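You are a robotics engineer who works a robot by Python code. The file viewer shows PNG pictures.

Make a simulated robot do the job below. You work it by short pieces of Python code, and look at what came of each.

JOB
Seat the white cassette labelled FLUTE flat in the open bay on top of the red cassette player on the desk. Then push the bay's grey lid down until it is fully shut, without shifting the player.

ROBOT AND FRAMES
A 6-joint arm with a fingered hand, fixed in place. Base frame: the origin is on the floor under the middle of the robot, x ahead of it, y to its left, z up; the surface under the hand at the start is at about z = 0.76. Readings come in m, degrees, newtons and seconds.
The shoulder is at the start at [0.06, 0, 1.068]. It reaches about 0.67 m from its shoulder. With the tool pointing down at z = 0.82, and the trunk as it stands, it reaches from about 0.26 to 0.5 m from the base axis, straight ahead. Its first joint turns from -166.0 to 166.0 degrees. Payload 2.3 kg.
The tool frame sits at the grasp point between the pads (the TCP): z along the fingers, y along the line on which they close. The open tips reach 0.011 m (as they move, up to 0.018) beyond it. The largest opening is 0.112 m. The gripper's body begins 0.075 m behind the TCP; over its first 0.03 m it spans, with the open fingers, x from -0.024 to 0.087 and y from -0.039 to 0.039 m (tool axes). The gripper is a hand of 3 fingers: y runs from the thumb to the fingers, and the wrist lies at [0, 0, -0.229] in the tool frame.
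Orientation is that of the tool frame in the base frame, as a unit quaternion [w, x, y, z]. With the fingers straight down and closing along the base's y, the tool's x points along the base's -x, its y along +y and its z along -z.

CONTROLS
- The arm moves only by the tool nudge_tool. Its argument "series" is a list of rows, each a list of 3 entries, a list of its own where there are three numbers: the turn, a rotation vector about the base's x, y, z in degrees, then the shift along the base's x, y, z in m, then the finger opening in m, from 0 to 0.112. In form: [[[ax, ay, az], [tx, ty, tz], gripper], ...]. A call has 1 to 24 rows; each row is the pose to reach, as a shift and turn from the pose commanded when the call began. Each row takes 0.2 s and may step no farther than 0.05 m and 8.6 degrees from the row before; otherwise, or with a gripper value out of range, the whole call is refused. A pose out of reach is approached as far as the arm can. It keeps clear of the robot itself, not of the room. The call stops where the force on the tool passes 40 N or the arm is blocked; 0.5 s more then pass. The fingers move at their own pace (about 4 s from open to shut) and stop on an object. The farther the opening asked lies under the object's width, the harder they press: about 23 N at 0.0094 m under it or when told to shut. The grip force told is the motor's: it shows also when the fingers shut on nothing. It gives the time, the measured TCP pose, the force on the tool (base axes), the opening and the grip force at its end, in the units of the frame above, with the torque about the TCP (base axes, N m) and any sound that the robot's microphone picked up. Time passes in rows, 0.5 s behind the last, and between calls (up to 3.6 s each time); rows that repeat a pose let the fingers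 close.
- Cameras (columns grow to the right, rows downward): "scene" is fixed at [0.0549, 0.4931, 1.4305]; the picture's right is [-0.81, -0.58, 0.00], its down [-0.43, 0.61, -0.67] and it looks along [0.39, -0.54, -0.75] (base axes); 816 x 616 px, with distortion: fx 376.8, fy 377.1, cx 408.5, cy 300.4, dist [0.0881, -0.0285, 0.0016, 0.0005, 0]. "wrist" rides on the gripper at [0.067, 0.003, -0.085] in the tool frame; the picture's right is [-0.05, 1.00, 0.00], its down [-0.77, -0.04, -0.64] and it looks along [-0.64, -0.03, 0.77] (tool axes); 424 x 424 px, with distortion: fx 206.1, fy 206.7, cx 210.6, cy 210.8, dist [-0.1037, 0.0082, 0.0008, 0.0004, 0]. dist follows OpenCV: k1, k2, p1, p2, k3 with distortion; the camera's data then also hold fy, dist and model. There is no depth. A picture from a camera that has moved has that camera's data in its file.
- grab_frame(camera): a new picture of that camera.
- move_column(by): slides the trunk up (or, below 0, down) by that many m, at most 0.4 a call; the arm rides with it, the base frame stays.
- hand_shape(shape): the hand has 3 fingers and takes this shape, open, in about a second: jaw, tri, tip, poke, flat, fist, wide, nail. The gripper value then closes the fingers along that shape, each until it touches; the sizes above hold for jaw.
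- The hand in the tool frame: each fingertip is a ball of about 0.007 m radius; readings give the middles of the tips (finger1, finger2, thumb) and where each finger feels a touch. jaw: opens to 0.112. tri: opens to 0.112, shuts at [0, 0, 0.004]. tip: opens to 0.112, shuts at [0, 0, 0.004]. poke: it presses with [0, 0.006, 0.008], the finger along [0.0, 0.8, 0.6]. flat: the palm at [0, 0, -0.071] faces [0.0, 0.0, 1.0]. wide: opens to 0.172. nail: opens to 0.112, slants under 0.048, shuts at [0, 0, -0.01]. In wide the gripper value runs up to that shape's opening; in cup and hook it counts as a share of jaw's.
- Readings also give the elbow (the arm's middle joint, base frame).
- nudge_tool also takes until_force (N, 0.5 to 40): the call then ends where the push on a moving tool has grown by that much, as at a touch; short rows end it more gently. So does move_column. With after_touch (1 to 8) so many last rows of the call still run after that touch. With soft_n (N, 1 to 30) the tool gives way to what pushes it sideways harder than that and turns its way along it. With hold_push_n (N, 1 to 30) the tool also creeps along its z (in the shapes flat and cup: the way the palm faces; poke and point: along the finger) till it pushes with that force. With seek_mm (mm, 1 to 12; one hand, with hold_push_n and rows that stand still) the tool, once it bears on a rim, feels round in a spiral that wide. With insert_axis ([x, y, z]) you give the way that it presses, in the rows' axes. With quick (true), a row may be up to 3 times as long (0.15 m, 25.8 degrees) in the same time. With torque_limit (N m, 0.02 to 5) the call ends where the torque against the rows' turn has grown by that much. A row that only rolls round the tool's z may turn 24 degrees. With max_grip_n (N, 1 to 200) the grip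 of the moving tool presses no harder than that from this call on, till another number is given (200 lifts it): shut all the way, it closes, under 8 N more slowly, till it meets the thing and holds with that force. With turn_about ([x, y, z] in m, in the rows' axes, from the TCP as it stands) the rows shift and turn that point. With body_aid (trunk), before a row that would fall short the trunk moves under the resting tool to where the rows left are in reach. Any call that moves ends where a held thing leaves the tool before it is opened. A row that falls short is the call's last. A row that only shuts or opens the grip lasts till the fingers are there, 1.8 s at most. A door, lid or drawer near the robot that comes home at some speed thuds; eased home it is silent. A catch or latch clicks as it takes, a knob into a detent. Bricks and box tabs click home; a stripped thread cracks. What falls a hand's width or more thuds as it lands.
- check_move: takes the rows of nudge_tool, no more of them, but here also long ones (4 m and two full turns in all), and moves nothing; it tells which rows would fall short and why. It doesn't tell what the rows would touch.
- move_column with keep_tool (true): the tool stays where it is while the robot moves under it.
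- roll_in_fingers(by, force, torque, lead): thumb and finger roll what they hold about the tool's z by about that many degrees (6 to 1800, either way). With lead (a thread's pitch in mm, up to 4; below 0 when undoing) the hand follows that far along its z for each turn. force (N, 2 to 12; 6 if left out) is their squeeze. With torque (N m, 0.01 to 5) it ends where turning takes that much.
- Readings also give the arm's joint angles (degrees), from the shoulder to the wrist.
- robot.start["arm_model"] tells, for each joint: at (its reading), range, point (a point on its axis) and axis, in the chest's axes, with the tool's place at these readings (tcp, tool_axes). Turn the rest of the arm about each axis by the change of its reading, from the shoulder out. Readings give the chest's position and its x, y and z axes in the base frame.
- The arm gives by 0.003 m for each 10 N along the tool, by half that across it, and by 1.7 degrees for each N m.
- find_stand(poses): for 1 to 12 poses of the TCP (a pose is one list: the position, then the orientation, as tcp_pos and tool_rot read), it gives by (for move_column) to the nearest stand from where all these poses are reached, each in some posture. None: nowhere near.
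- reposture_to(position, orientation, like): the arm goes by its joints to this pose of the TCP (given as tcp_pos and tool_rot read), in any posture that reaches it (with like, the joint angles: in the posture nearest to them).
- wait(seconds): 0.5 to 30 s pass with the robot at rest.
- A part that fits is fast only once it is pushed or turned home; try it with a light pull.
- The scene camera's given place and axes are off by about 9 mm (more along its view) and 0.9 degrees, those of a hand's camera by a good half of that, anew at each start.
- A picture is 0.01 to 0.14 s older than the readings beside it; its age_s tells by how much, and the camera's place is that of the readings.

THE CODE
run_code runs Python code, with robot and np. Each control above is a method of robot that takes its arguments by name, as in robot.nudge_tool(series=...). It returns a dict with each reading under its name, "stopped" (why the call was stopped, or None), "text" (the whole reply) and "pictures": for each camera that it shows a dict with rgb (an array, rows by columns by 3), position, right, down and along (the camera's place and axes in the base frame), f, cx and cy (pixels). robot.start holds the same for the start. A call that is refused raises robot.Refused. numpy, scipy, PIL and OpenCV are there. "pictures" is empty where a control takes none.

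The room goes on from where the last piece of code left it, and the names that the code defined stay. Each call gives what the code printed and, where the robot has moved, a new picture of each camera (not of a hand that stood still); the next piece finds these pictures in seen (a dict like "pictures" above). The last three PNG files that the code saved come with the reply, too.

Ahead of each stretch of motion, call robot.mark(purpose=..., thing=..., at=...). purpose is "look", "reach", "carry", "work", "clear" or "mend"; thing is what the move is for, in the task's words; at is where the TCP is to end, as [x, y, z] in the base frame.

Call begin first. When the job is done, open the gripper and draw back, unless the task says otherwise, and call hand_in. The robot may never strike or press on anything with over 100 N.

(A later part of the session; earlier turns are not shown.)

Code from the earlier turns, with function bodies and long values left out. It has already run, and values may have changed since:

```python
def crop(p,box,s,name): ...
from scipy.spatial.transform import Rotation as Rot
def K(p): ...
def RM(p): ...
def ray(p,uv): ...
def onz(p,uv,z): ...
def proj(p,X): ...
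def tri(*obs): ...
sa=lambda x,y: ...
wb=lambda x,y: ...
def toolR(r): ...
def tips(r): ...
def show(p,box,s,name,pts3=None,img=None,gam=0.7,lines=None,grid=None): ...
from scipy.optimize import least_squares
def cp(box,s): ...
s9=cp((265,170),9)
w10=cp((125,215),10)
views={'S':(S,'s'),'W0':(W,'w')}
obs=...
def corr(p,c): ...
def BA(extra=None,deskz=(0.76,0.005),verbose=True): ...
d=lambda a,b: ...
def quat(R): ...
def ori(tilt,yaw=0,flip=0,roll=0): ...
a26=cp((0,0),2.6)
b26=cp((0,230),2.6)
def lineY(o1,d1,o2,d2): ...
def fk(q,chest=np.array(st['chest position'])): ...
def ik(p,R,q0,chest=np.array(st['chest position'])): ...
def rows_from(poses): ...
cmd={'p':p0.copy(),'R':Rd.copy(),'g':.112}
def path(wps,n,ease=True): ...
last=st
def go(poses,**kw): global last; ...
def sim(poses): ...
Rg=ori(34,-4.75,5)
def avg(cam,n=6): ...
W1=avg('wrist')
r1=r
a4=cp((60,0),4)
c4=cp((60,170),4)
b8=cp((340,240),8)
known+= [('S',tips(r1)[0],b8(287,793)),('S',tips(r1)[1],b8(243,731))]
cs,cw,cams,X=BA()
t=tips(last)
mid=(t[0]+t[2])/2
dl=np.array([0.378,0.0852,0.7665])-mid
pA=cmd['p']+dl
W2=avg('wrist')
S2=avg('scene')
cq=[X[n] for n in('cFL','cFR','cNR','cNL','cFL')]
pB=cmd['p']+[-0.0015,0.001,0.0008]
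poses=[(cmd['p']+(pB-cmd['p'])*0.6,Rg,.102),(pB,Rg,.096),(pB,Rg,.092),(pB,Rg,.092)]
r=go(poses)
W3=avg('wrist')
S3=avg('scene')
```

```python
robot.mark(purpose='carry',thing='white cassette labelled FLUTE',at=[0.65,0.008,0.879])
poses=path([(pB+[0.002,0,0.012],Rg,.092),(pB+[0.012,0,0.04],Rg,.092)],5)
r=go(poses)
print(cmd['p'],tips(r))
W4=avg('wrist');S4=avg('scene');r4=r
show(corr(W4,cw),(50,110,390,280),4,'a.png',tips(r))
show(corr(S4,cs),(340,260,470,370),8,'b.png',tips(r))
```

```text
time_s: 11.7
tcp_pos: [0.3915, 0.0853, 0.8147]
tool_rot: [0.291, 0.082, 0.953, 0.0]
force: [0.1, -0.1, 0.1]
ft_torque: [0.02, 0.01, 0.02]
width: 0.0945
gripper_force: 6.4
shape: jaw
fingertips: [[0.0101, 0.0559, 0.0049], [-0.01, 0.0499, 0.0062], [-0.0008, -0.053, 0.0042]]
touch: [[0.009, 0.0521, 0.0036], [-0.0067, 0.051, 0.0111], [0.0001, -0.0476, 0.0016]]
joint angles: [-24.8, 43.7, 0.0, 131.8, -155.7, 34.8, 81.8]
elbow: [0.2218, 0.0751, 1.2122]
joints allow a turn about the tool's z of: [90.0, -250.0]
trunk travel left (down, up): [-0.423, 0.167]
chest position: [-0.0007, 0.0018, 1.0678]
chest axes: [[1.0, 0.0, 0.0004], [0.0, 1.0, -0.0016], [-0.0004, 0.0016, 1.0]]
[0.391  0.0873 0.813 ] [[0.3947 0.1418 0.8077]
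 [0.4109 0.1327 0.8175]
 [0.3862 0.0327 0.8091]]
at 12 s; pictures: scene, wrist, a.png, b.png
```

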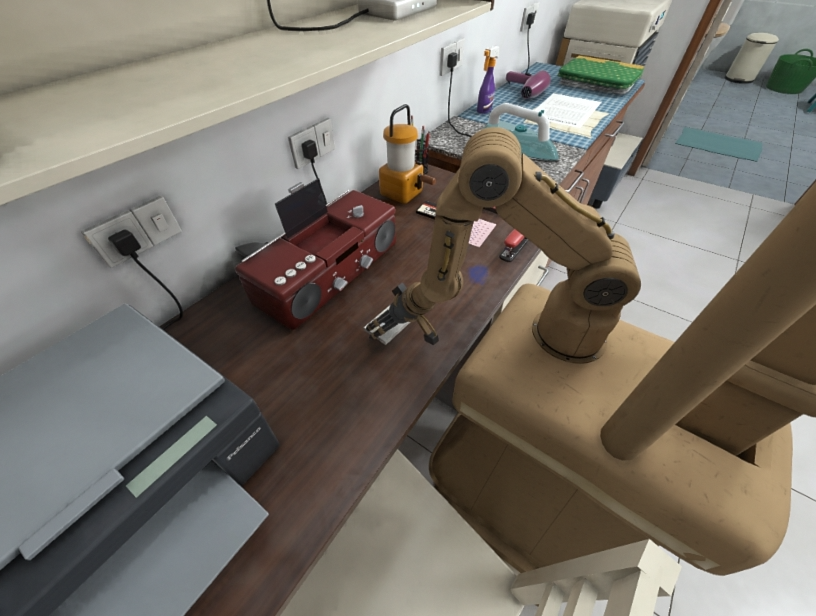

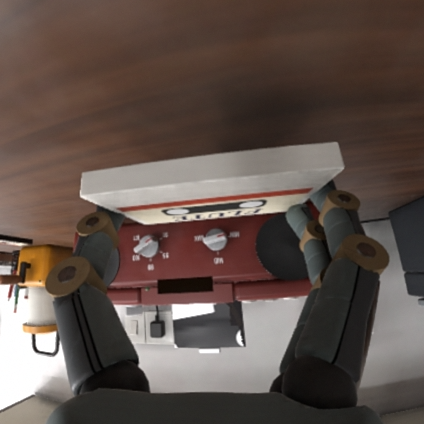

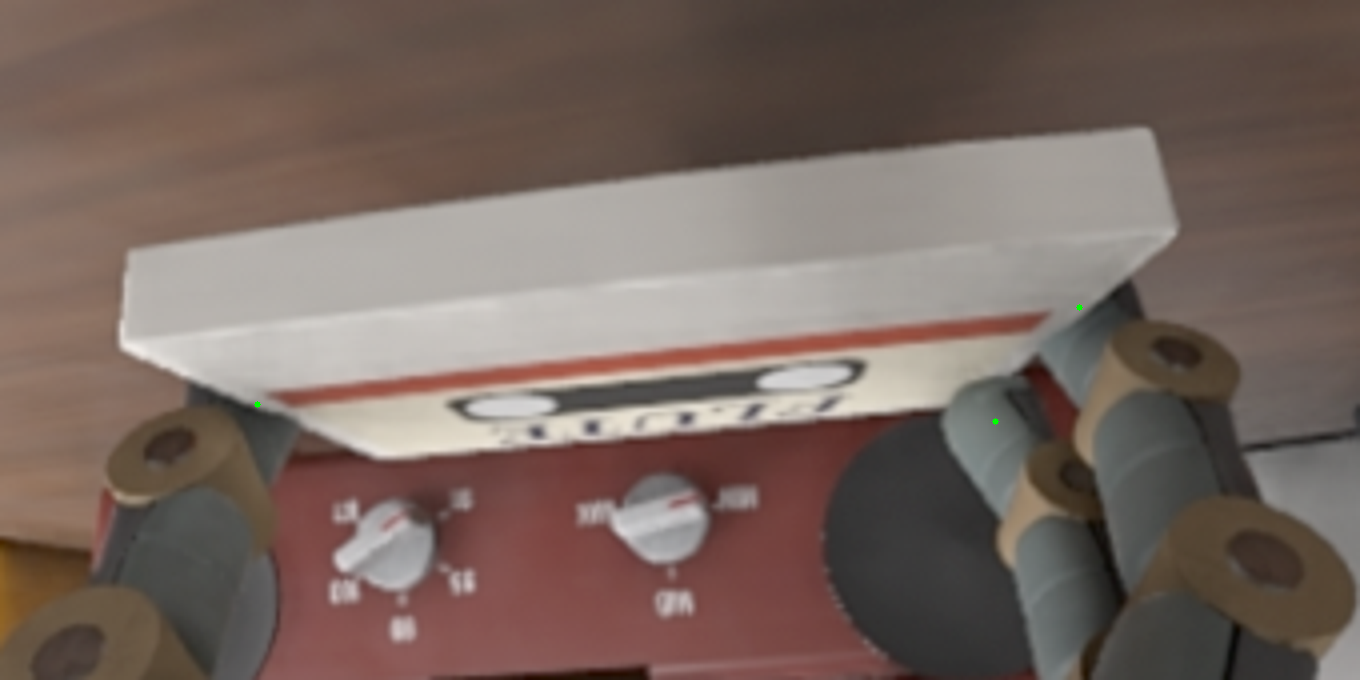

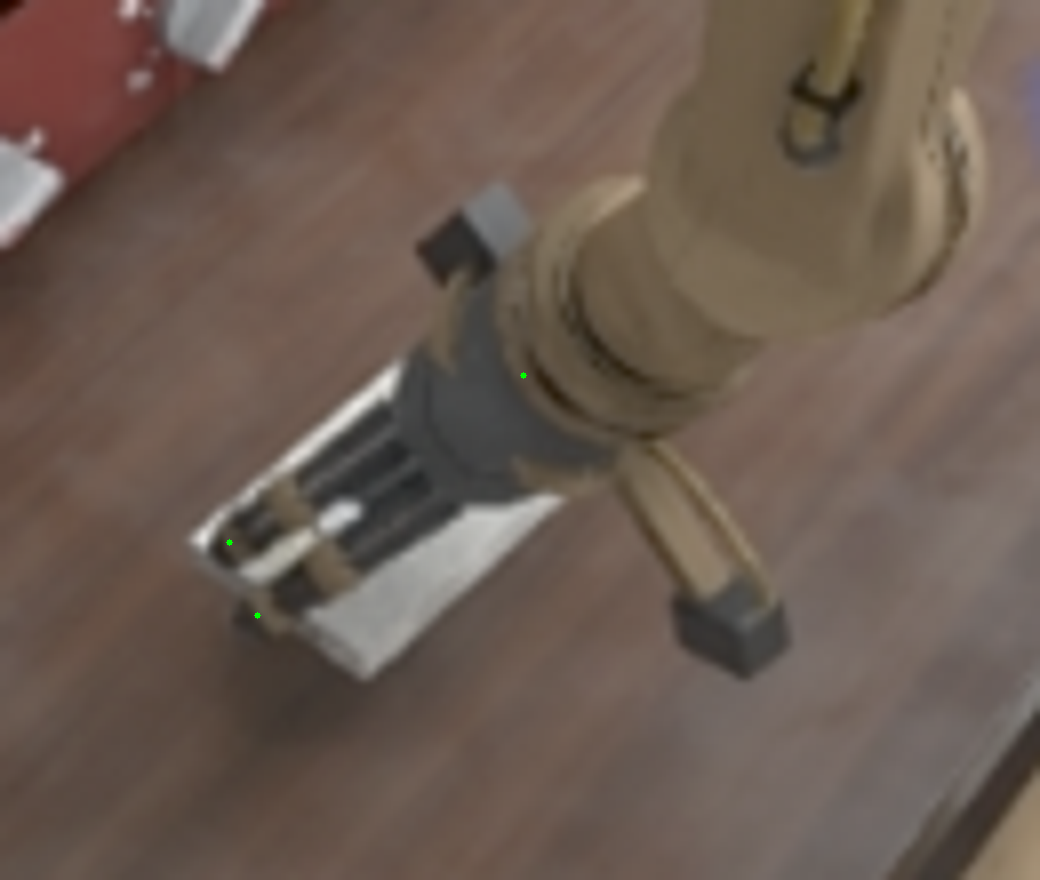

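```python
e4=cp((50,110),4)
views['W2']=(W2,'w')
for n,u in {'cFL':e4(972,406),'cFR':e4(372,468),'cNR':e4(102,334),'cNL':e4(1162,210),'hubL':e4(793,376),'hubR':e4(497,408)}.items(): obs[n]['W2']=u
cs,cw,cams,X=BA(deskz=(0.7605,0.001))
print(d('cFL','cFR'),d('cNL','cNR'),d('cFL','cNL'),d('cFR','cNR'),'bay',d('barNL','barNR'),d('barFL','barFR'),d('backL','backR'),d('barFL','backL'),d('barFR','backR'))
for n,u in(('cNL',e4(1132,113)),('cNR',e4(114,243))):
    o,dd=ray(cams['W2'],u);t=(X[n]-o)[:2]@dd[:2]/(dd[:2]@dd[:2]);print(o+t*dd,X[n])
cc=np.mean([X[n] for n in('cFL','cFR','cNL','cNR')],0)
ey=X['cFL']+X['cNL']-X['cFR']-X['cNR'];L=np.linalg.norm(ey)/2;ey[2]=0;ey/=np.linalg.norm(ey);Rc0=np.array([np.cross(ey,[0,0,1]),ey,[0,0,1]]).T
model={n:(X[n]-cc)@Rc0 for n in('cFL','cFR','cNL','cNR','hubL','hubR')}
model['bNL']=model['cNL']-[0,0,.01];model['bNR']=model['cNR']-[0,0,.01]
def pnp(cam,ob,pi,Ri):
    def f(x):
        R=Rot.from_rotvec(x[3:]).as_matrix()@Ri
        return (proj(cam,[x[:3]+R@model[n] for n in ob])-np.array(list(ob.values()))).ravel()
    s=least_squares(f,np.r_[pi,0,0,0]);print('pnp res',s.fun.round(1));return s.x[:3],Rot.from_rotvec(s.x[3:]).as_matrix()@Ri
pc,Rc=pnp(corr(W4,cw),{'cNR':e4(119,346),'cNL':e4(1179,229),'bNL':e4(1151,127),'bNR':e4(128,252),'cFR':e4(379,459),'hubL':e4(804,377),'hubR':e4(512,406)},cc+[.012,0,.04],Rc0)
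print(pc,Rot.from_matrix(Rc).as_euler('ZYX',degrees=True))
ct=(pc-r4['tcp_pos'])@toolR(r4);Rct=toolR(r4).T@Rc
print('in tool',ct,'tips in cassette',(tips(r4)-pc)@Rc)
Rp=ori(42,0.5,5)
print(Rot.from_matrix(Rp@Rct).as_euler('ZYX',degrees=True),Rp@ct)
poses=path([([0.44,0.085,0.895],ori(35,-8,5),.092),([0.53,0.06,0.945],ori(37,-5,5),.092),([0.645,0.008,0.94],Rp,.092)],20)
sim(poses)
```

```text
cost 14.118043146238042 scene [ 0.003  -0.0051 -0.0152] [1.0787 0.1256 0.1835] wrist [ 0.0011 -0.0033  0.0043] [-0.5466  0.0644 -0.094 ]
cFL [0.4147 0.1319 0.7702] [0.1, 0.1, 0.3, 0.4]
cFR [0.4064 0.0332 0.7703] [0.2, 0.2, 0.2, 0.1]
cNR [0.3426 0.0389 0.7703] [0.2, 0.2, 0.2, 0.1]
cNL [0.3511 0.1371 0.7703] [0.0, 0.2, 0.1, 0.1]
hubL [0.385  0.1039 0.7705] [0.1, 0.4, 0.3, 0.2]
hubR [0.3815 0.0653 0.7706] [0.1, 0.1, 0.1, 0.2]
lidTL [0.7031 0.0755 0.9805] [0.1, 0.0, 0.1]
lidTR [ 0.7007 -0.058   0.9803] [0.6, 0.4, 0.3]
btn1 [0.6042 0.1806 0.8871] [0.0, 0.0]
btn4 [0.6043 0.0936 0.887 ] [0.1, 0.1]
dispTL [0.5721 0.0489 0.8679] [0.1, 0.2, 0.1]
dispTR [ 0.5729 -0.0296  0.868 ] [0.2, 0.2, 0.0]
dispBL [0.5747 0.0478 0.8496] [0.4, 0.4, 0.4]
dispBR [ 0.5759 -0.0316  0.8494] [0.7, 0.4, 0.3]
barNL [0.5747 0.0732 0.8824] [0.1, 0.1, 0.2]
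barNR [ 0.5764 -0.0575  0.8824] [0.5, 0.7, 0.4]
barFL [0.6105 0.071  0.8826] [0.4, 0.5]
barFR [ 0.6109 -0.0577  0.8825] [0.1, 0.1]
floorFR [ 0.6915 -0.0554  0.8632] [0.1, 0.1]
backR [ 0.6967 -0.0575  0.8826] [0.3, 0.3]
backL [0.6952 0.073  0.8825] [0.1, 0.1]
p1 [ 0.4583 -0.3049  0.7604] [0.4, 0.3]
p2 [ 0.4666 -0.4314  0.7604] [0.2, 0.2]
p3 [ 0.3818 -0.4358  0.7604] [0.2, 0.1]
p4 [ 0.3718 -0.3095  0.7604] [0.3, 0.3]
blot [ 0.3209 -0.2073  0.7604] [0.3, 0.2]
prn [0.3115 0.4854 0.8093] [0.2, 0.3]
sock1 [0.8445 0.2243 1.0175] [0.1, 0.2]
sock2 [0.8444 0.2233 0.935 ] [0.2, 0.3]
sock3 [ 0.8405 -0.1952  1.0198] [0.2, 0.2]
[array([ 0. , -0.3]), array([-0.1, -0.1]), array([-0.4,  0.4]), array([-0.2, -0.8]), array([ 0.2, -0.8]), array([ 1.9, -0.1]), array([ 0.9, -0.5]), array([ 0.8, -0.3])]
0.099 0.0985 0.0638 0.0641 bay 0.1306 0.1287 0.1306 0.0848 0.0858
[0.3511 0.1371 0.7604] [0.3511 0.1371 0.7703]
[0.3426 0.0389 0.7605] [0.3426 0.0389 0.7703]
pnp res [ 0.   0.1  0.2 -0.2  0.1  0.3  0.1 -0.1  0.3  0.3 -0.2 -0.3 -0.6 -0. ]
[0.3886 0.0874 0.8123] [-5.1896  2.3504 -0.1656]
in tool [0.004  0.0015 0.0002] tips in cassette [[ 0.0014  0.0548 -0.0044]
 [ 0.0179  0.0471  0.006 ]
 [ 0.0027 -0.0547 -0.0033]]
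[ 0.1605 -5.8068 -0.0716] [-0.0028  0.0018 -0.0028]
[0.3931 0.0873 0.8191] [ -26.   43.    0.  132. -153.   34.   80.] 0.0 0.092
[0.3967 0.0872 0.8284] [ -26.   40.    0.  131. -149.   32.   78.] 0.0 0.092
[0.402  0.0871 0.8403] [ -25.   38.    0.  130. -143.   29.   73.] 0.0 0.092
[0.4091 0.0868 0.854 ] [ -25.   35.    0.  129. -135.   26.   66.] 0.0 0.092
[0.4181 0.0863 0.8685] [ -24.   33.    0.  127. -124.   23.   56.] 0.0 0.092
[0.4289 0.0857 0.8831] [ -23.   31.    0.  124. -112.   21.   44.] 0.0 0.092
[0.4415 0.0849 0.8965] [-22.  30.   0. 120. -99.  19.  29.] 0.0 0.092
[0.457  0.0824 0.9102] [-21.  29.   0. 116. -84.  19.  13.] 0.0 0.092
[0.4755 0.0777 0.924 ] [-18.  30.   0. 110. -69.  19.  -5.] 0.0 0.092
[0.4958 0.0715 0.9358] [-16.  31.   0. 104. -55.  20. -22.] 0.0 0.092
[0.5164 0.0646 0.9434] [-14.  33.   0.  98. -45.  21. -36.] 0.0 0.092
[0.5361 0.0579 0.945 ] [-12.  37.   0.  91. -38.  22. -47.] 0.0 0.092
[0.5551 0.0507 0.9449] [-10.  40.   0.  85. -31.  22. -55.] 0.0 0.092
[0.5733 0.0432 0.9447] [ -8.  44.   0.  79. -26.  24. -64.] 0.0 0.092
[0.5903 0.0355 0.9442] [ -6.  48.   0.  72. -21.  25. -72.] 0.0 0.092
[0.6059 0.0281 0.9435] [ -5.  52.   0.  65. -17.  28. -78.] 0.0 0.092
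[0.6195 0.0213 0.9426] [ -3.  55.   0.  58. -14.  30. -84.] 0.0 0.092
[0.6308 0.0155 0.9416] [ -2.  59.   0.  51. -12.  33. -89.] 0.0 0.092
[0.6395 0.011  0.9407] [ -1.  63.   0.  45. -11.  36. -92.] 0.0 0.092
[0.645 0.008 0.94 ] [ -1.  65.   0.  40. -10.  38. -94.] 0.0 0.092
every row is in reach
fingertips at the last pose, as now bent (base frame): [[0.645, 0.063, 0.933], [0.66, 0.056, 0.946], [0.646, -0.046, 0.935]]
at 12 s; pictures: scene, wrist
```

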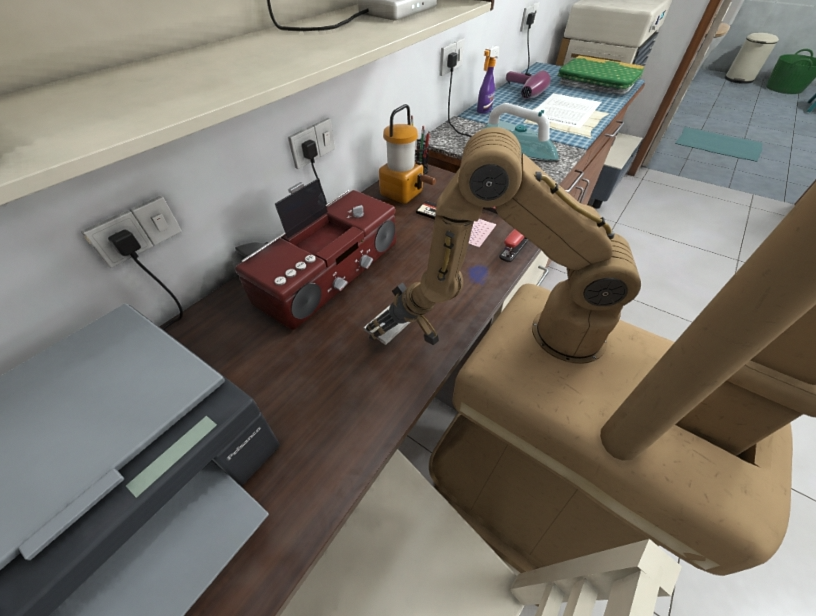

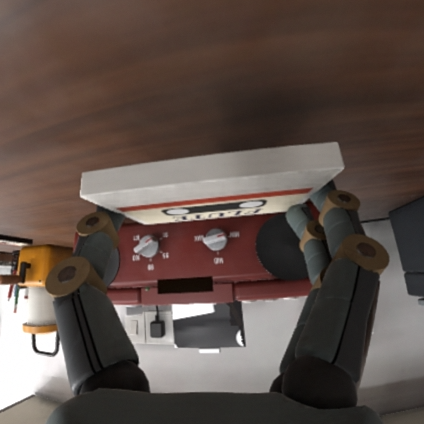

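```python
poses=path([([0.44,0.085,0.895],ori(35,-8,5),.092),([0.53,0.06,0.95],ori(37,-5,5),.092),([0.638,0.009,0.946],Rp,.092)],20)
r=go(poses)
print(cmd['p'],tips(r))
W5=avg('wrist');S5=avg('scene');r5=r
bq=[X[n] for n in('barFL','barFR','backR','backL','floorFR','barNL','barNR','lidTL','lidTR','btn4')]
show(corr(W5,cw),(0,0,424,320),3,'a.png',np.r_[tips(r),bq])
show(corr(S5,cs),(250,150,410,290),7,'b.png',np.r_[tips(r),bq])
```

```text
time_s: 16.2
tcp_pos: [0.6397, 0.0078, 0.9463]
tool_rot: [0.357, 0.036, 0.933, 0.018]
force: [-0.4, -0.7, 0.4]
ft_torque: [0.0, -0.01, 0.0]
width: 0.0929
gripper_force: 4.4
shape: jaw
fingertips: [[0.0102, 0.0547, 0.0036], [-0.01, 0.0509, 0.0053], [0.0011, -0.0548, 0.0041]]
touch: [[0.0088, 0.0505, 0.004], -, [-0.0001, -0.0496, 0.0014]]
joint angles: [-0.6, 62.0, 0.0, 44.7, -9.0, 36.4, -94.6]
elbow: [0.273, 0.0024, 1.149]
joints allow a turn about the tool's z of: [260.0, -80.0]
trunk travel left (down, up): [-0.423, 0.167]
chest position: [0.0003, 0.0015, 1.0675]
chest axes: [[1.0, 0.0, -0.0002], [0.0, 1.0, -0.0011], [0.0002, 0.0011, 1.0]]
[0.638 0.009 0.946] [[ 0.6375  0.0632  0.9401]
 [ 0.6534  0.0578  0.952 ]
 [ 0.6386 -0.0467  0.9393]]
at 16 s; pictures: scene, wrist, a.png, b.png
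```

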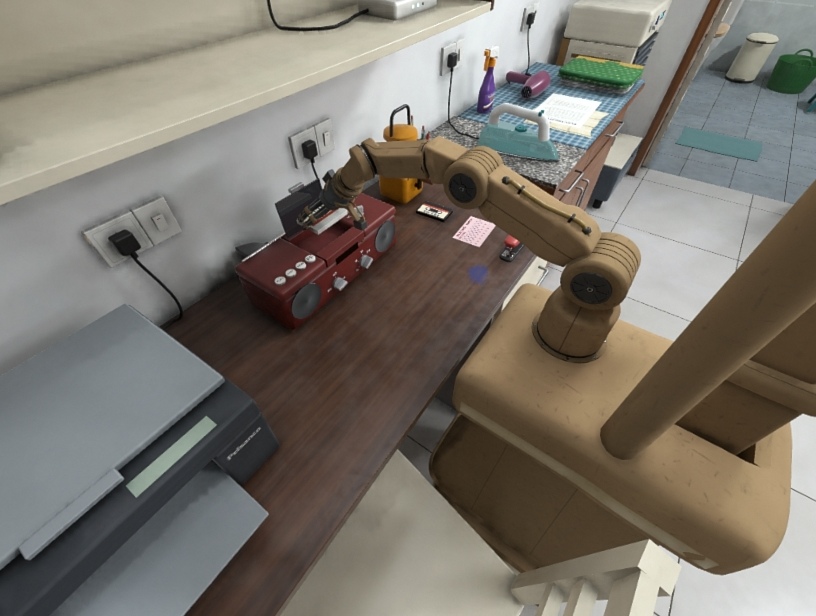

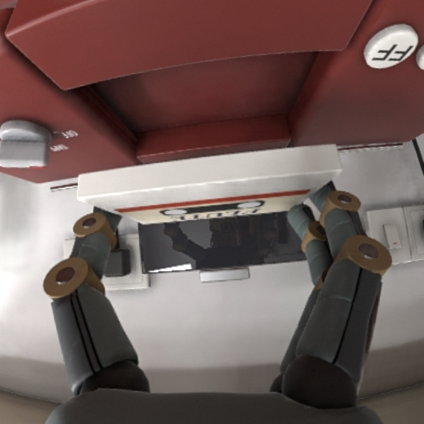

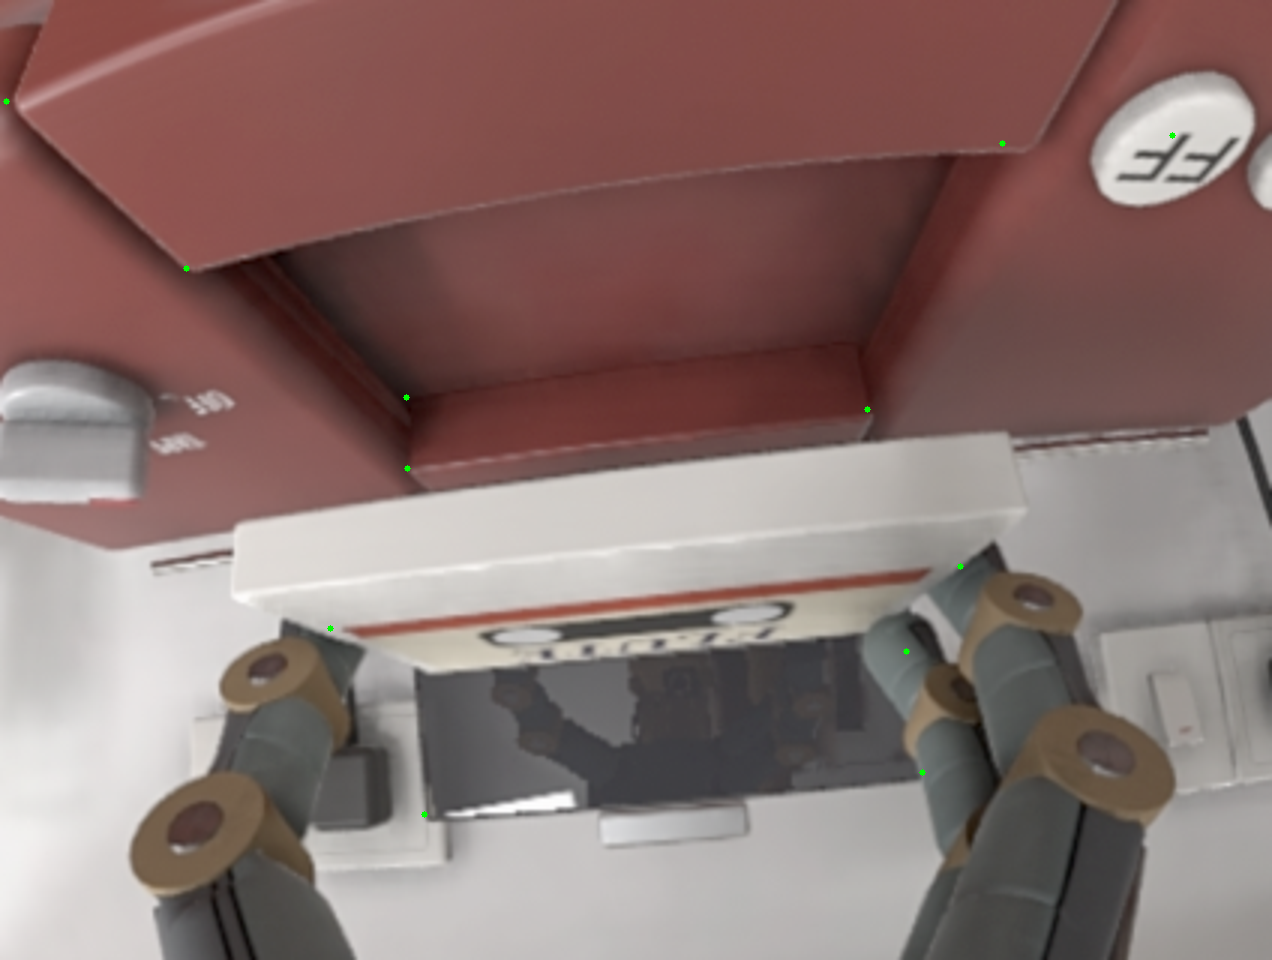

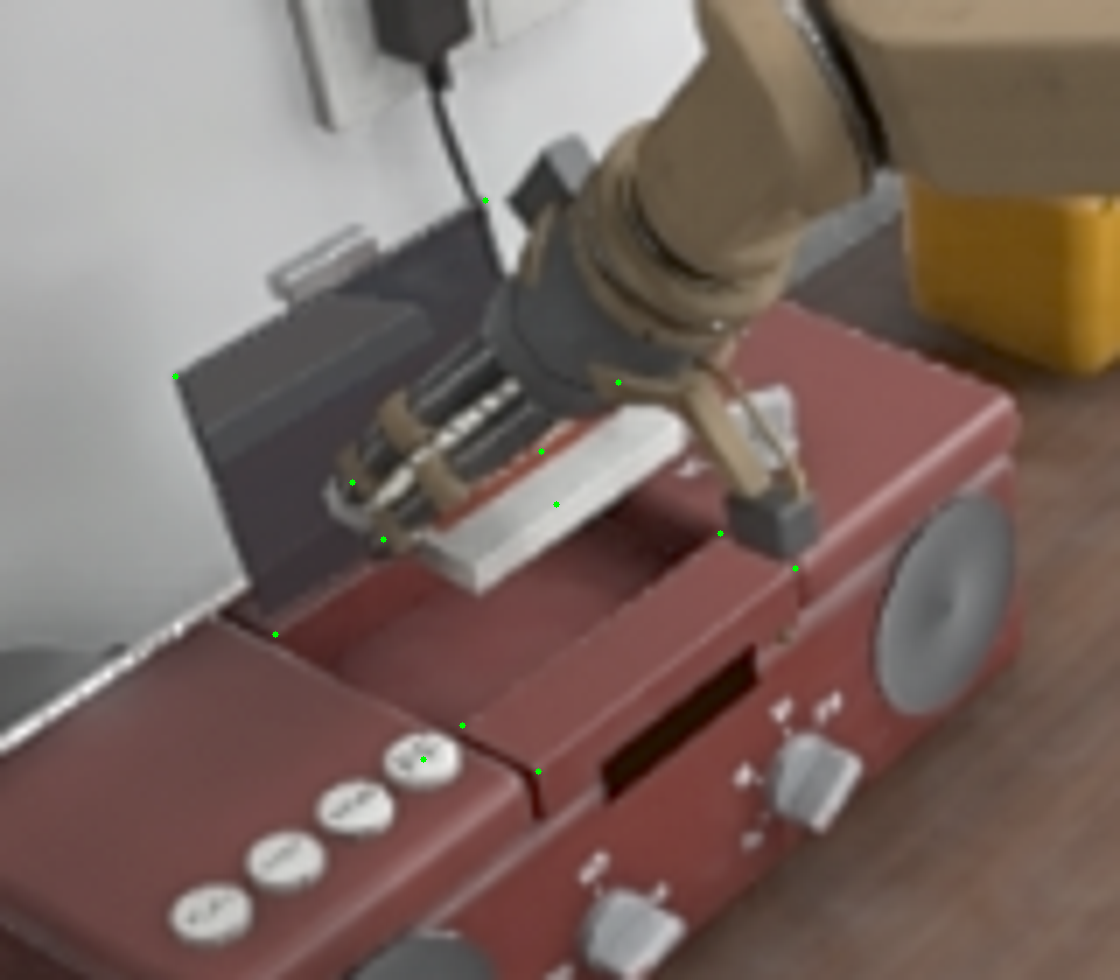

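```python
f3=cp((0,0),3)
views['W5']=(W5,'w')
for n,u in {'barFL':f3(1030,150),'barFR':f3(190,271),'barNR':f3(17,103),'backR':f3(408,472),'backL':f3(871,411),'floorFR':f3(412,399),'lidTR':f3(430,821),'btn4':f3(1177,146),'sock3':f3(447,863)}.items():
    if n!='sock3': obs[n]['W5']=u
obs['sock2']['W5']=f3(1101,633)
obs['tabL']={'S':s9(212,182),'W0':w10(520,893),'W1':c4(642,692),'W5':f3(748,834)}
obs['tabR']={'S':s9(330,113),'W0':w10(365,893),'W1':c4(562,693),'W5':f3(602,847)}
cs,cw,cams,X=BA(deskz=(0.7605,0.001))
print('bay',d('barNL','barNR'),d('barFL','barFR'),d('backL','backR'),d('barFL','backL'),d('barFR','backR'))
C5=cams['W5'];print('view offset',C5['position']-corr(W5,cw)['position'])
pc,Rc=pnp(C5,{'cNR':f3(231,596),'cNL':f3(1027,509),'bNL':f3(1007,432),'bNR':f3(236,525),'cFR':f3(435,673),'hubL':f3(749,614),'hubR':f3(528,636)},np.array(r5['tcp_pos'])+toolR(r5)@ct,toolR(r5)@Rct)
print(pc,Rot.from_matrix(Rc).as_euler('ZYX',degrees=True),'tips in cassette',(tips(r5)-pc)@Rc)
R5=toolR(r5);p5=np.array(r5['tcp_pos'])
for n,u,xt in(('f1 dist',f3(1033,597),.0165),('f1 dist outer',f3(1081,612),.0165),('f1 mid',f3(1105,752),.0174),('f1 mid outer',f3(1174,778),.0174),('f1 nail',f3(996,544),.014),('th dist',f3(268,667),.009),('th dist outer',f3(220,690),.009),('th mid',f3(196,826),.01),('th mid outer',f3(131,858),.01),('th nail',f3(282,622),.004)):
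    o,dd=ray(corr(W5,cw),u);ot=(o-p5)@R5;dt=dd@R5;pt=ot+dt*(xt-ot[0])/dt[0];print(n,pt,p5+R5@pt)
show(C5,(40,30,360,180),4,'a.png',gam=0.5)
show(C5,(120,210,330,300),6,'b.png',gam=0.8)
```

```text
cost 22.50936730737973 scene [ 0.0045 -0.0047 -0.0148] [ 1.1271 -0.0276  0.1651] wrist [ 0.001  -0.0036  0.0045] [-0.6817  0.2199 -0.255 ]
cFL [0.4153 0.1324 0.7702] [0.1, 0.1, 0.3, 0.4]
cFR [0.4076 0.0333 0.7704] [0.2, 0.2, 0.1, 0.1]
cNR [0.3434 0.0389 0.7704] [0.2, 0.2, 0.2, 0.1]
cNL [0.3515 0.1373 0.7702] [0.2, 0.2, 0.0, 0.1]
hubL [0.3857 0.1042 0.7705] [0.1, 0.3, 0.2, 0.2]
hubR [0.3824 0.0654 0.7706] [0.1, 0.1, 0.1, 0.2]
lidTL [0.7022 0.0773 0.9819] [0.3, 0.2, 0.3]
lidTR [ 0.6999 -0.0556  0.9819] [0.5, 0.4, 0.3, 0.1]
btn1 [0.6042 0.1814 0.8877] [0.1, 0.1]
btn4 [0.6051 0.0942 0.8877] [0.1, 0.2, 0.0]
dispTL [0.5722 0.0501 0.8689] [0.2, 0.2, 0.1]
dispTR [ 0.5731 -0.0283  0.8691] [0.3, 0.1, 0.1]
dispBL [0.5748 0.049  0.8506] [0.5, 0.5, 0.5]
dispBR [ 0.5762 -0.0303  0.8506] [0.7, 0.4, 0.3]
barNL [0.5747 0.0744 0.8835] [0.0, 0.1, 0.2]
barNR [ 0.5769 -0.0555  0.8835] [0.5, 0.6, 0.7, 0.1]
barFL [0.6095 0.0738 0.8845] [0.8, 0.5, 0.2]
barFR [ 0.6108 -0.0563  0.8837] [0.1, 0.2, 0.0]
floorFR [ 0.6912 -0.0532  0.8645] [0.2, 0.2, 0.1]
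backR [ 0.6971 -0.057   0.8837] [0.1, 0.6, 0.2]
backL [0.6947 0.0739 0.8833] [0.3, 0.3, 0.4]
p1 [ 0.4602 -0.3045  0.7604] [0.3, 0.2]
p2 [ 0.4688 -0.431   0.7604] [0.3, 0.3]
p3 [ 0.384  -0.4355  0.7604] [0.0, 0.0]
p4 [ 0.3736 -0.3092  0.7604] [0.3, 0.2]
blot [ 0.3225 -0.2071  0.7604] [0.3, 0.2]
prn [0.3112 0.4853 0.8097] [0.3, 0.5]
sock1 [0.8431 0.2258 1.019 ] [0.1, 0.1]
sock2 [0.84   0.2256 0.9386] [0.2, 0.5, 0.1]
sock3 [ 0.839  -0.1917  1.0218] [0.1, 0.1]
tabL [0.7065 0.0292 0.992 ] [1.0, 0.3, 0.3, 0.3]
tabR [ 0.7058 -0.0101  0.9923] [0.9, 0.3, 0.6, 0.3]
[array([-0.2, -0.4]), array([-0.2, -0.1]), array([-0.4,  0.4]), array([-0.2, -0.3]), array([ 0. , -0.4]), array([ 1.7, -0.2]), array([ 1.1, -0.3]), array([ 1.1, -0.2])]
bay 0.1299 0.1301 0.1309 0.0852 0.0863
view offset [ 0.     -0.0001 -0.0003]
pnp res [-0.   0.1  0.2  0.1  0.2 -0.3  0.6  0.1 -0.  -0.  -0.7  0.1 -0.5 -0. ]
[0.6377 0.0083 0.9429] [ 1.7772 -4.8788  0.3574] tips in cassette [[ 0.0013  0.0548 -0.0033]
 [ 0.018   0.049   0.0073]
 [-0.0011 -0.0551 -0.0032]]
f1 dist [ 0.0165  0.0568 -0.0132] [0.6217 0.0656 0.9485]
f1 dist outer [ 0.0165  0.0621 -0.0168] [0.6196 0.0709 0.9515]
f1 mid [ 0.0174  0.0506 -0.0412] [0.602  0.0593 0.9684]
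f1 mid outer [ 0.0174  0.0565 -0.0451] [0.5998 0.0651 0.9716]
f1 nail [0.014  0.0603 0.0044] [0.6355 0.0691 0.9373]
th dist [ 0.009  -0.0542 -0.0147] [ 0.6203 -0.0456  0.948 ]
th dist outer [ 0.009  -0.0597 -0.0194] [ 0.6168 -0.0512  0.9512]
th mid [ 0.01   -0.0501 -0.0428] [ 0.601  -0.0417  0.9685]
th mid outer [ 0.01   -0.0563 -0.0473] [ 0.5977 -0.0479  0.9715]
th nail [ 0.004  -0.0619  0.0025] [ 0.635  -0.0535  0.9381]
at 16 s; pictures: a.png, b.png
```

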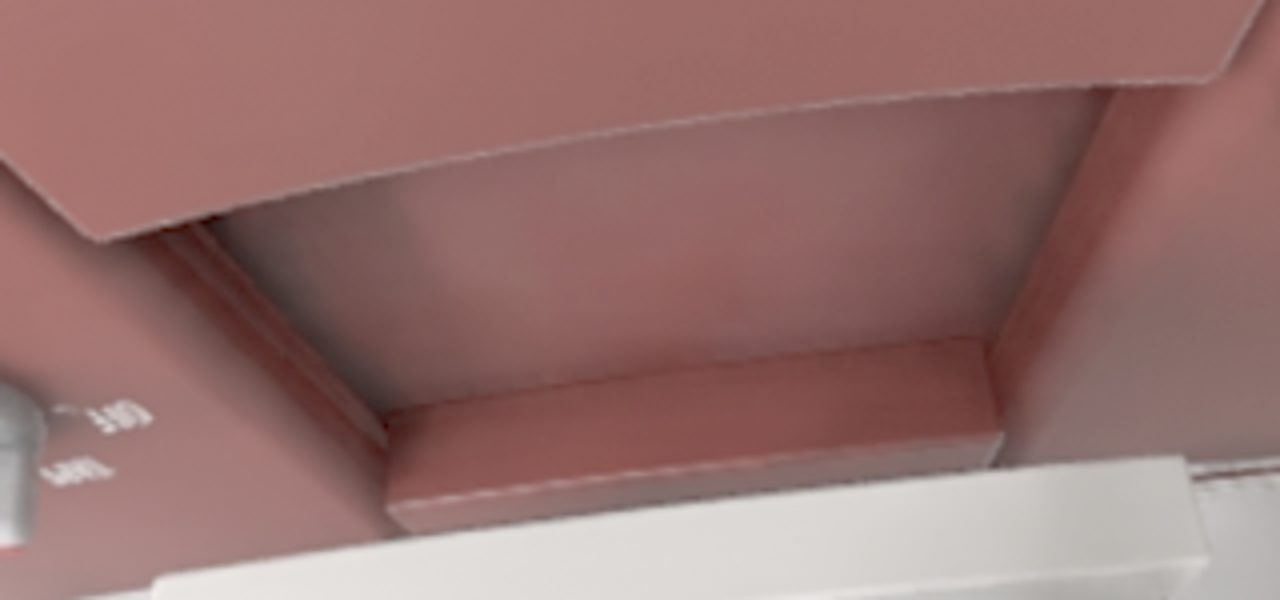

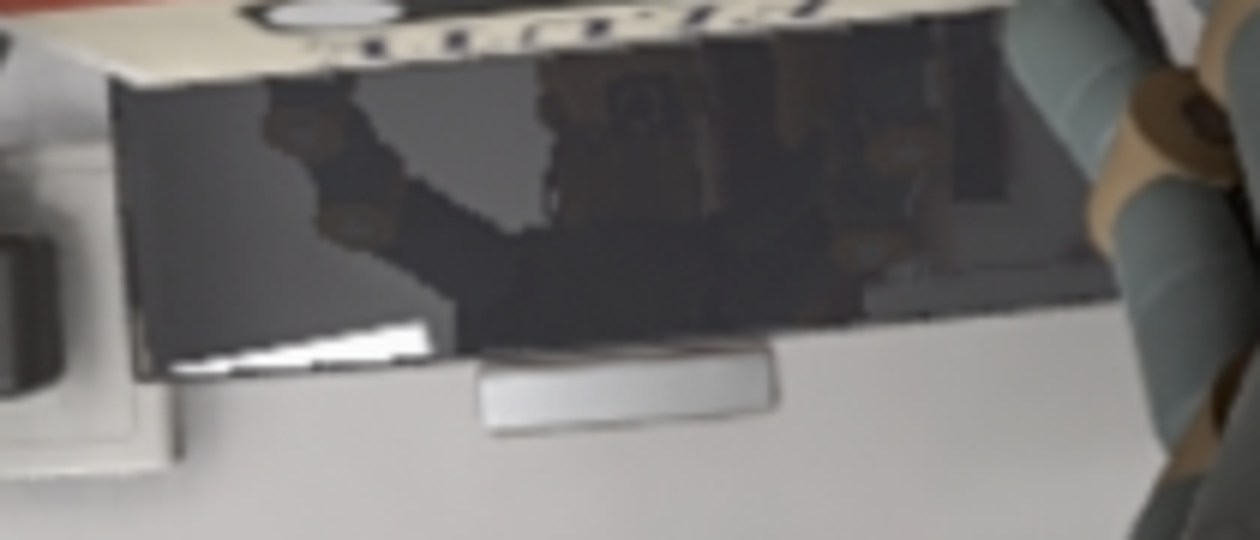

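```python
Rq=ori(42.5,-0.1,5)
pT=np.array([cmd['p'][0]+0.012,cmd['p'][1]+0.0002,0.874])
poses=path([([pT[0]-0.001,pT[1],0.915],Rq,.092),([pT[0],pT[1],0.9],Rq,.092),(pT,Rq,.092)],16,ease=False)
print(robot.check_move(series=rows_from(poses))['text'])
robot.mark(purpose='carry',thing='white cassette labelled FLUTE',at=[0.651,0.008,0.877])
r=go(poses,until_force=2.5)
print(cmd['p'],tips(r))
W6=avg('wrist');S6=avg('scene');r6=r
show(corr(W6,cw),(0,100,424,320),3,'a.png',tips(r))
show(corr(S6,cs),(250,150,410,290),7,'b.png',tips(r))
```

```text
every row is in reach
fingertips at the last pose, as now bent (base frame): [[0.65, 0.063, 0.868], [0.665, 0.057, 0.881], [0.65, -0.047, 0.868]]
time_s: 19.8
tcp_pos: [0.6515, 0.0073, 0.8745]
tool_rot: [0.363, 0.04, 0.931, 0.015]
force: [-0.6, 0.8, -0.1]
ft_torque: [-0.06, 0.05, 0.02]
width: 0.0935
gripper_force: 3.2
shape: jaw
fingertips: [[0.0098, 0.0563, 0.0032], [-0.01, 0.0509, 0.0053], [0.0011, -0.0548, 0.0041]]
touch: [[0.0092, 0.052, 0.0041], -, [0.001, -0.0514, 0.0042]]
joint angles: [-0.8, 76.9, 0.0, 34.1, -8.9, 30.7, -91.4]
elbow: [0.2899, 0.0046, 1.0927]
joints allow a turn about the tool's z of: [260.0, -80.0]
trunk travel left (down, up): [-0.423, 0.167]
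chest position: [0.0003, 0.0016, 1.0675]
chest axes: [[1.0, 0.0, -0.0002], [0.0, 1.0, -0.0012], [0.0002, 0.0012, 1.0]]
[0.65   0.0092 0.874 ] [[ 0.6501  0.0642  0.8687]
 [ 0.6657  0.0572  0.8802]
 [ 0.65   -0.0472  0.8676]]
at 20 s; pictures: scene, wrist, a.png, b.png
```

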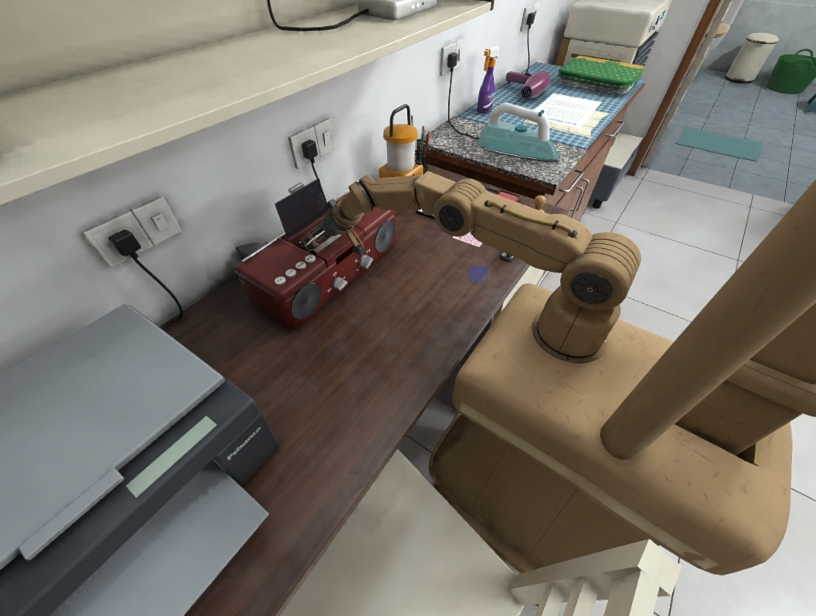

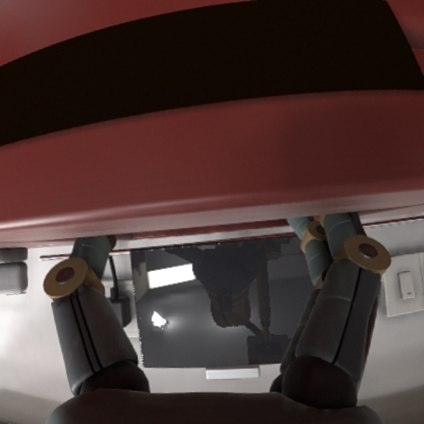

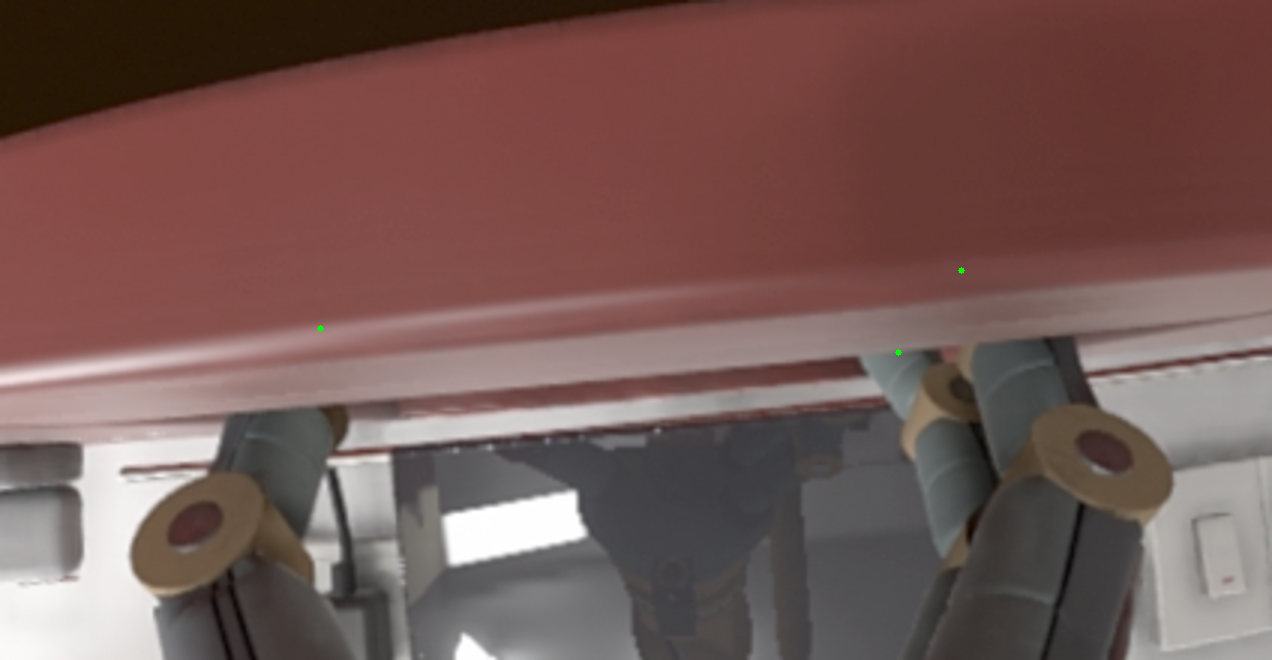

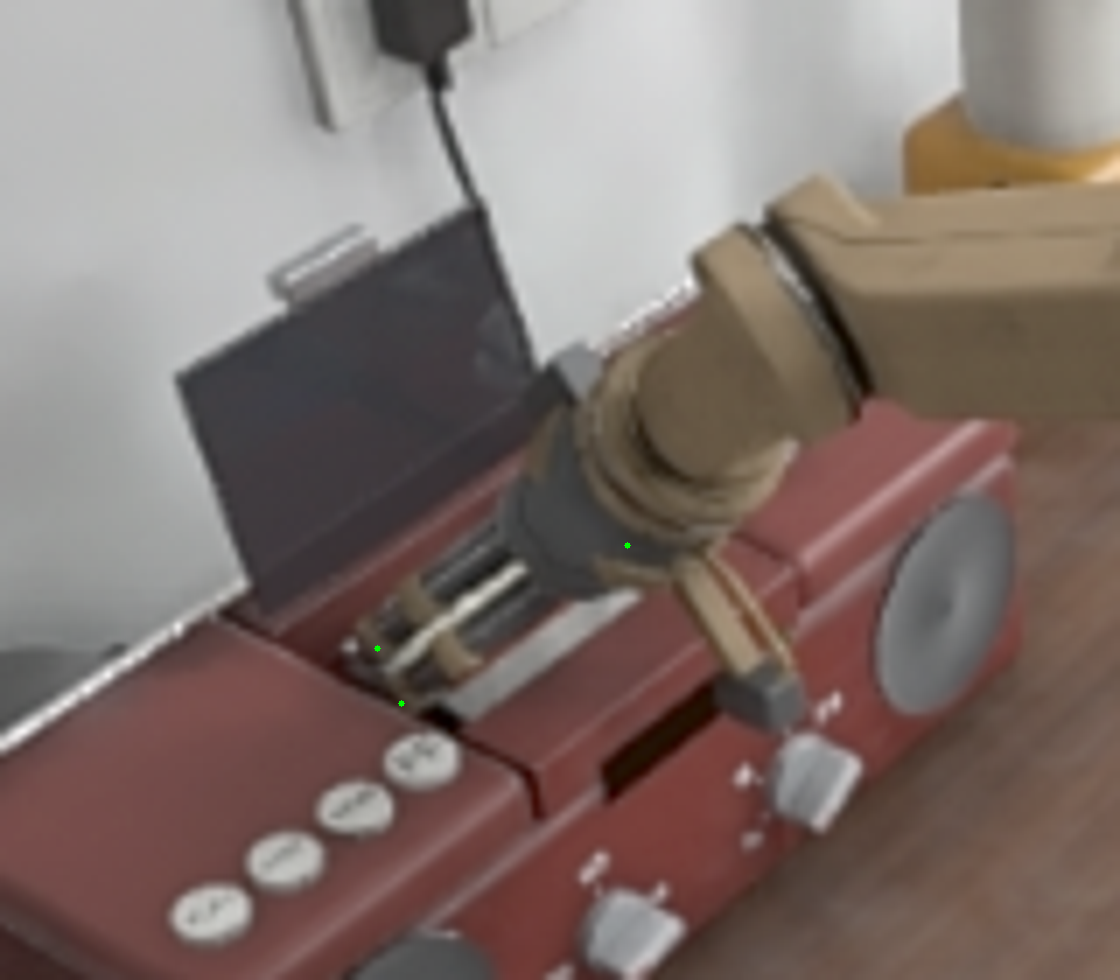

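```python
pU=cmd['p']+[0,0,-0.003]
r=go(path([(pU,Rq,.092)],3,ease=False),until_force=2.0)
print(cmd['p'],tips(r))
W7=avg('wrist');S7=avg('scene');r7=r
show(corr(W7,cw),(0,100,424,320),3,'a.png',tips(r))
show(corr(S7,cs),(280,200,380,280),10,'b.png',tips(r))
```

```text
time_s: 20.8
tcp_pos: [0.651, 0.0073, 0.8744]
tool_rot: [0.363, 0.038, 0.931, 0.014]
force: [1.5, 0.1, 0.6]
ft_torque: [-0.04, -0.03, 0.01]
width: 0.0935
gripper_force: 4.0
shape: jaw
fingertips: [[0.0097, 0.0548, 0.0041], [-0.01, 0.0509, 0.0053], [0.0011, -0.0548, 0.0041]]
touch: [[0.009, 0.0515, 0.0032], -, [0.0015, -0.0511, 0.0029]]
joint angles: [-0.9, 76.7, 0.0, 34.6, -9.1, 30.3, -91.1]
elbow: [0.2902, 0.0026, 1.0905]
joints allow a turn about the tool's z of: [260.0, -80.0]
trunk travel left (down, up): [-0.423, 0.167]
chest position: [0.0001, 0.0016, 1.0675]
chest axes: [[1.0, 0.0, 0.0], [0.0, 1.0, -0.0012], [0.0, 0.0012, 1.0]]
stopped in row 3: the force on the tool changed by as much as was asked; the commanded pose now lies on the row's line, as far along as the tool got
[0.651  0.0073 0.8744] [[ 0.65    0.0627  0.8678]
 [ 0.665   0.0572  0.88  ]
 [ 0.6496 -0.0472  0.8677]]
at 21 s; pictures: scene, wrist, a.png, b.png
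```

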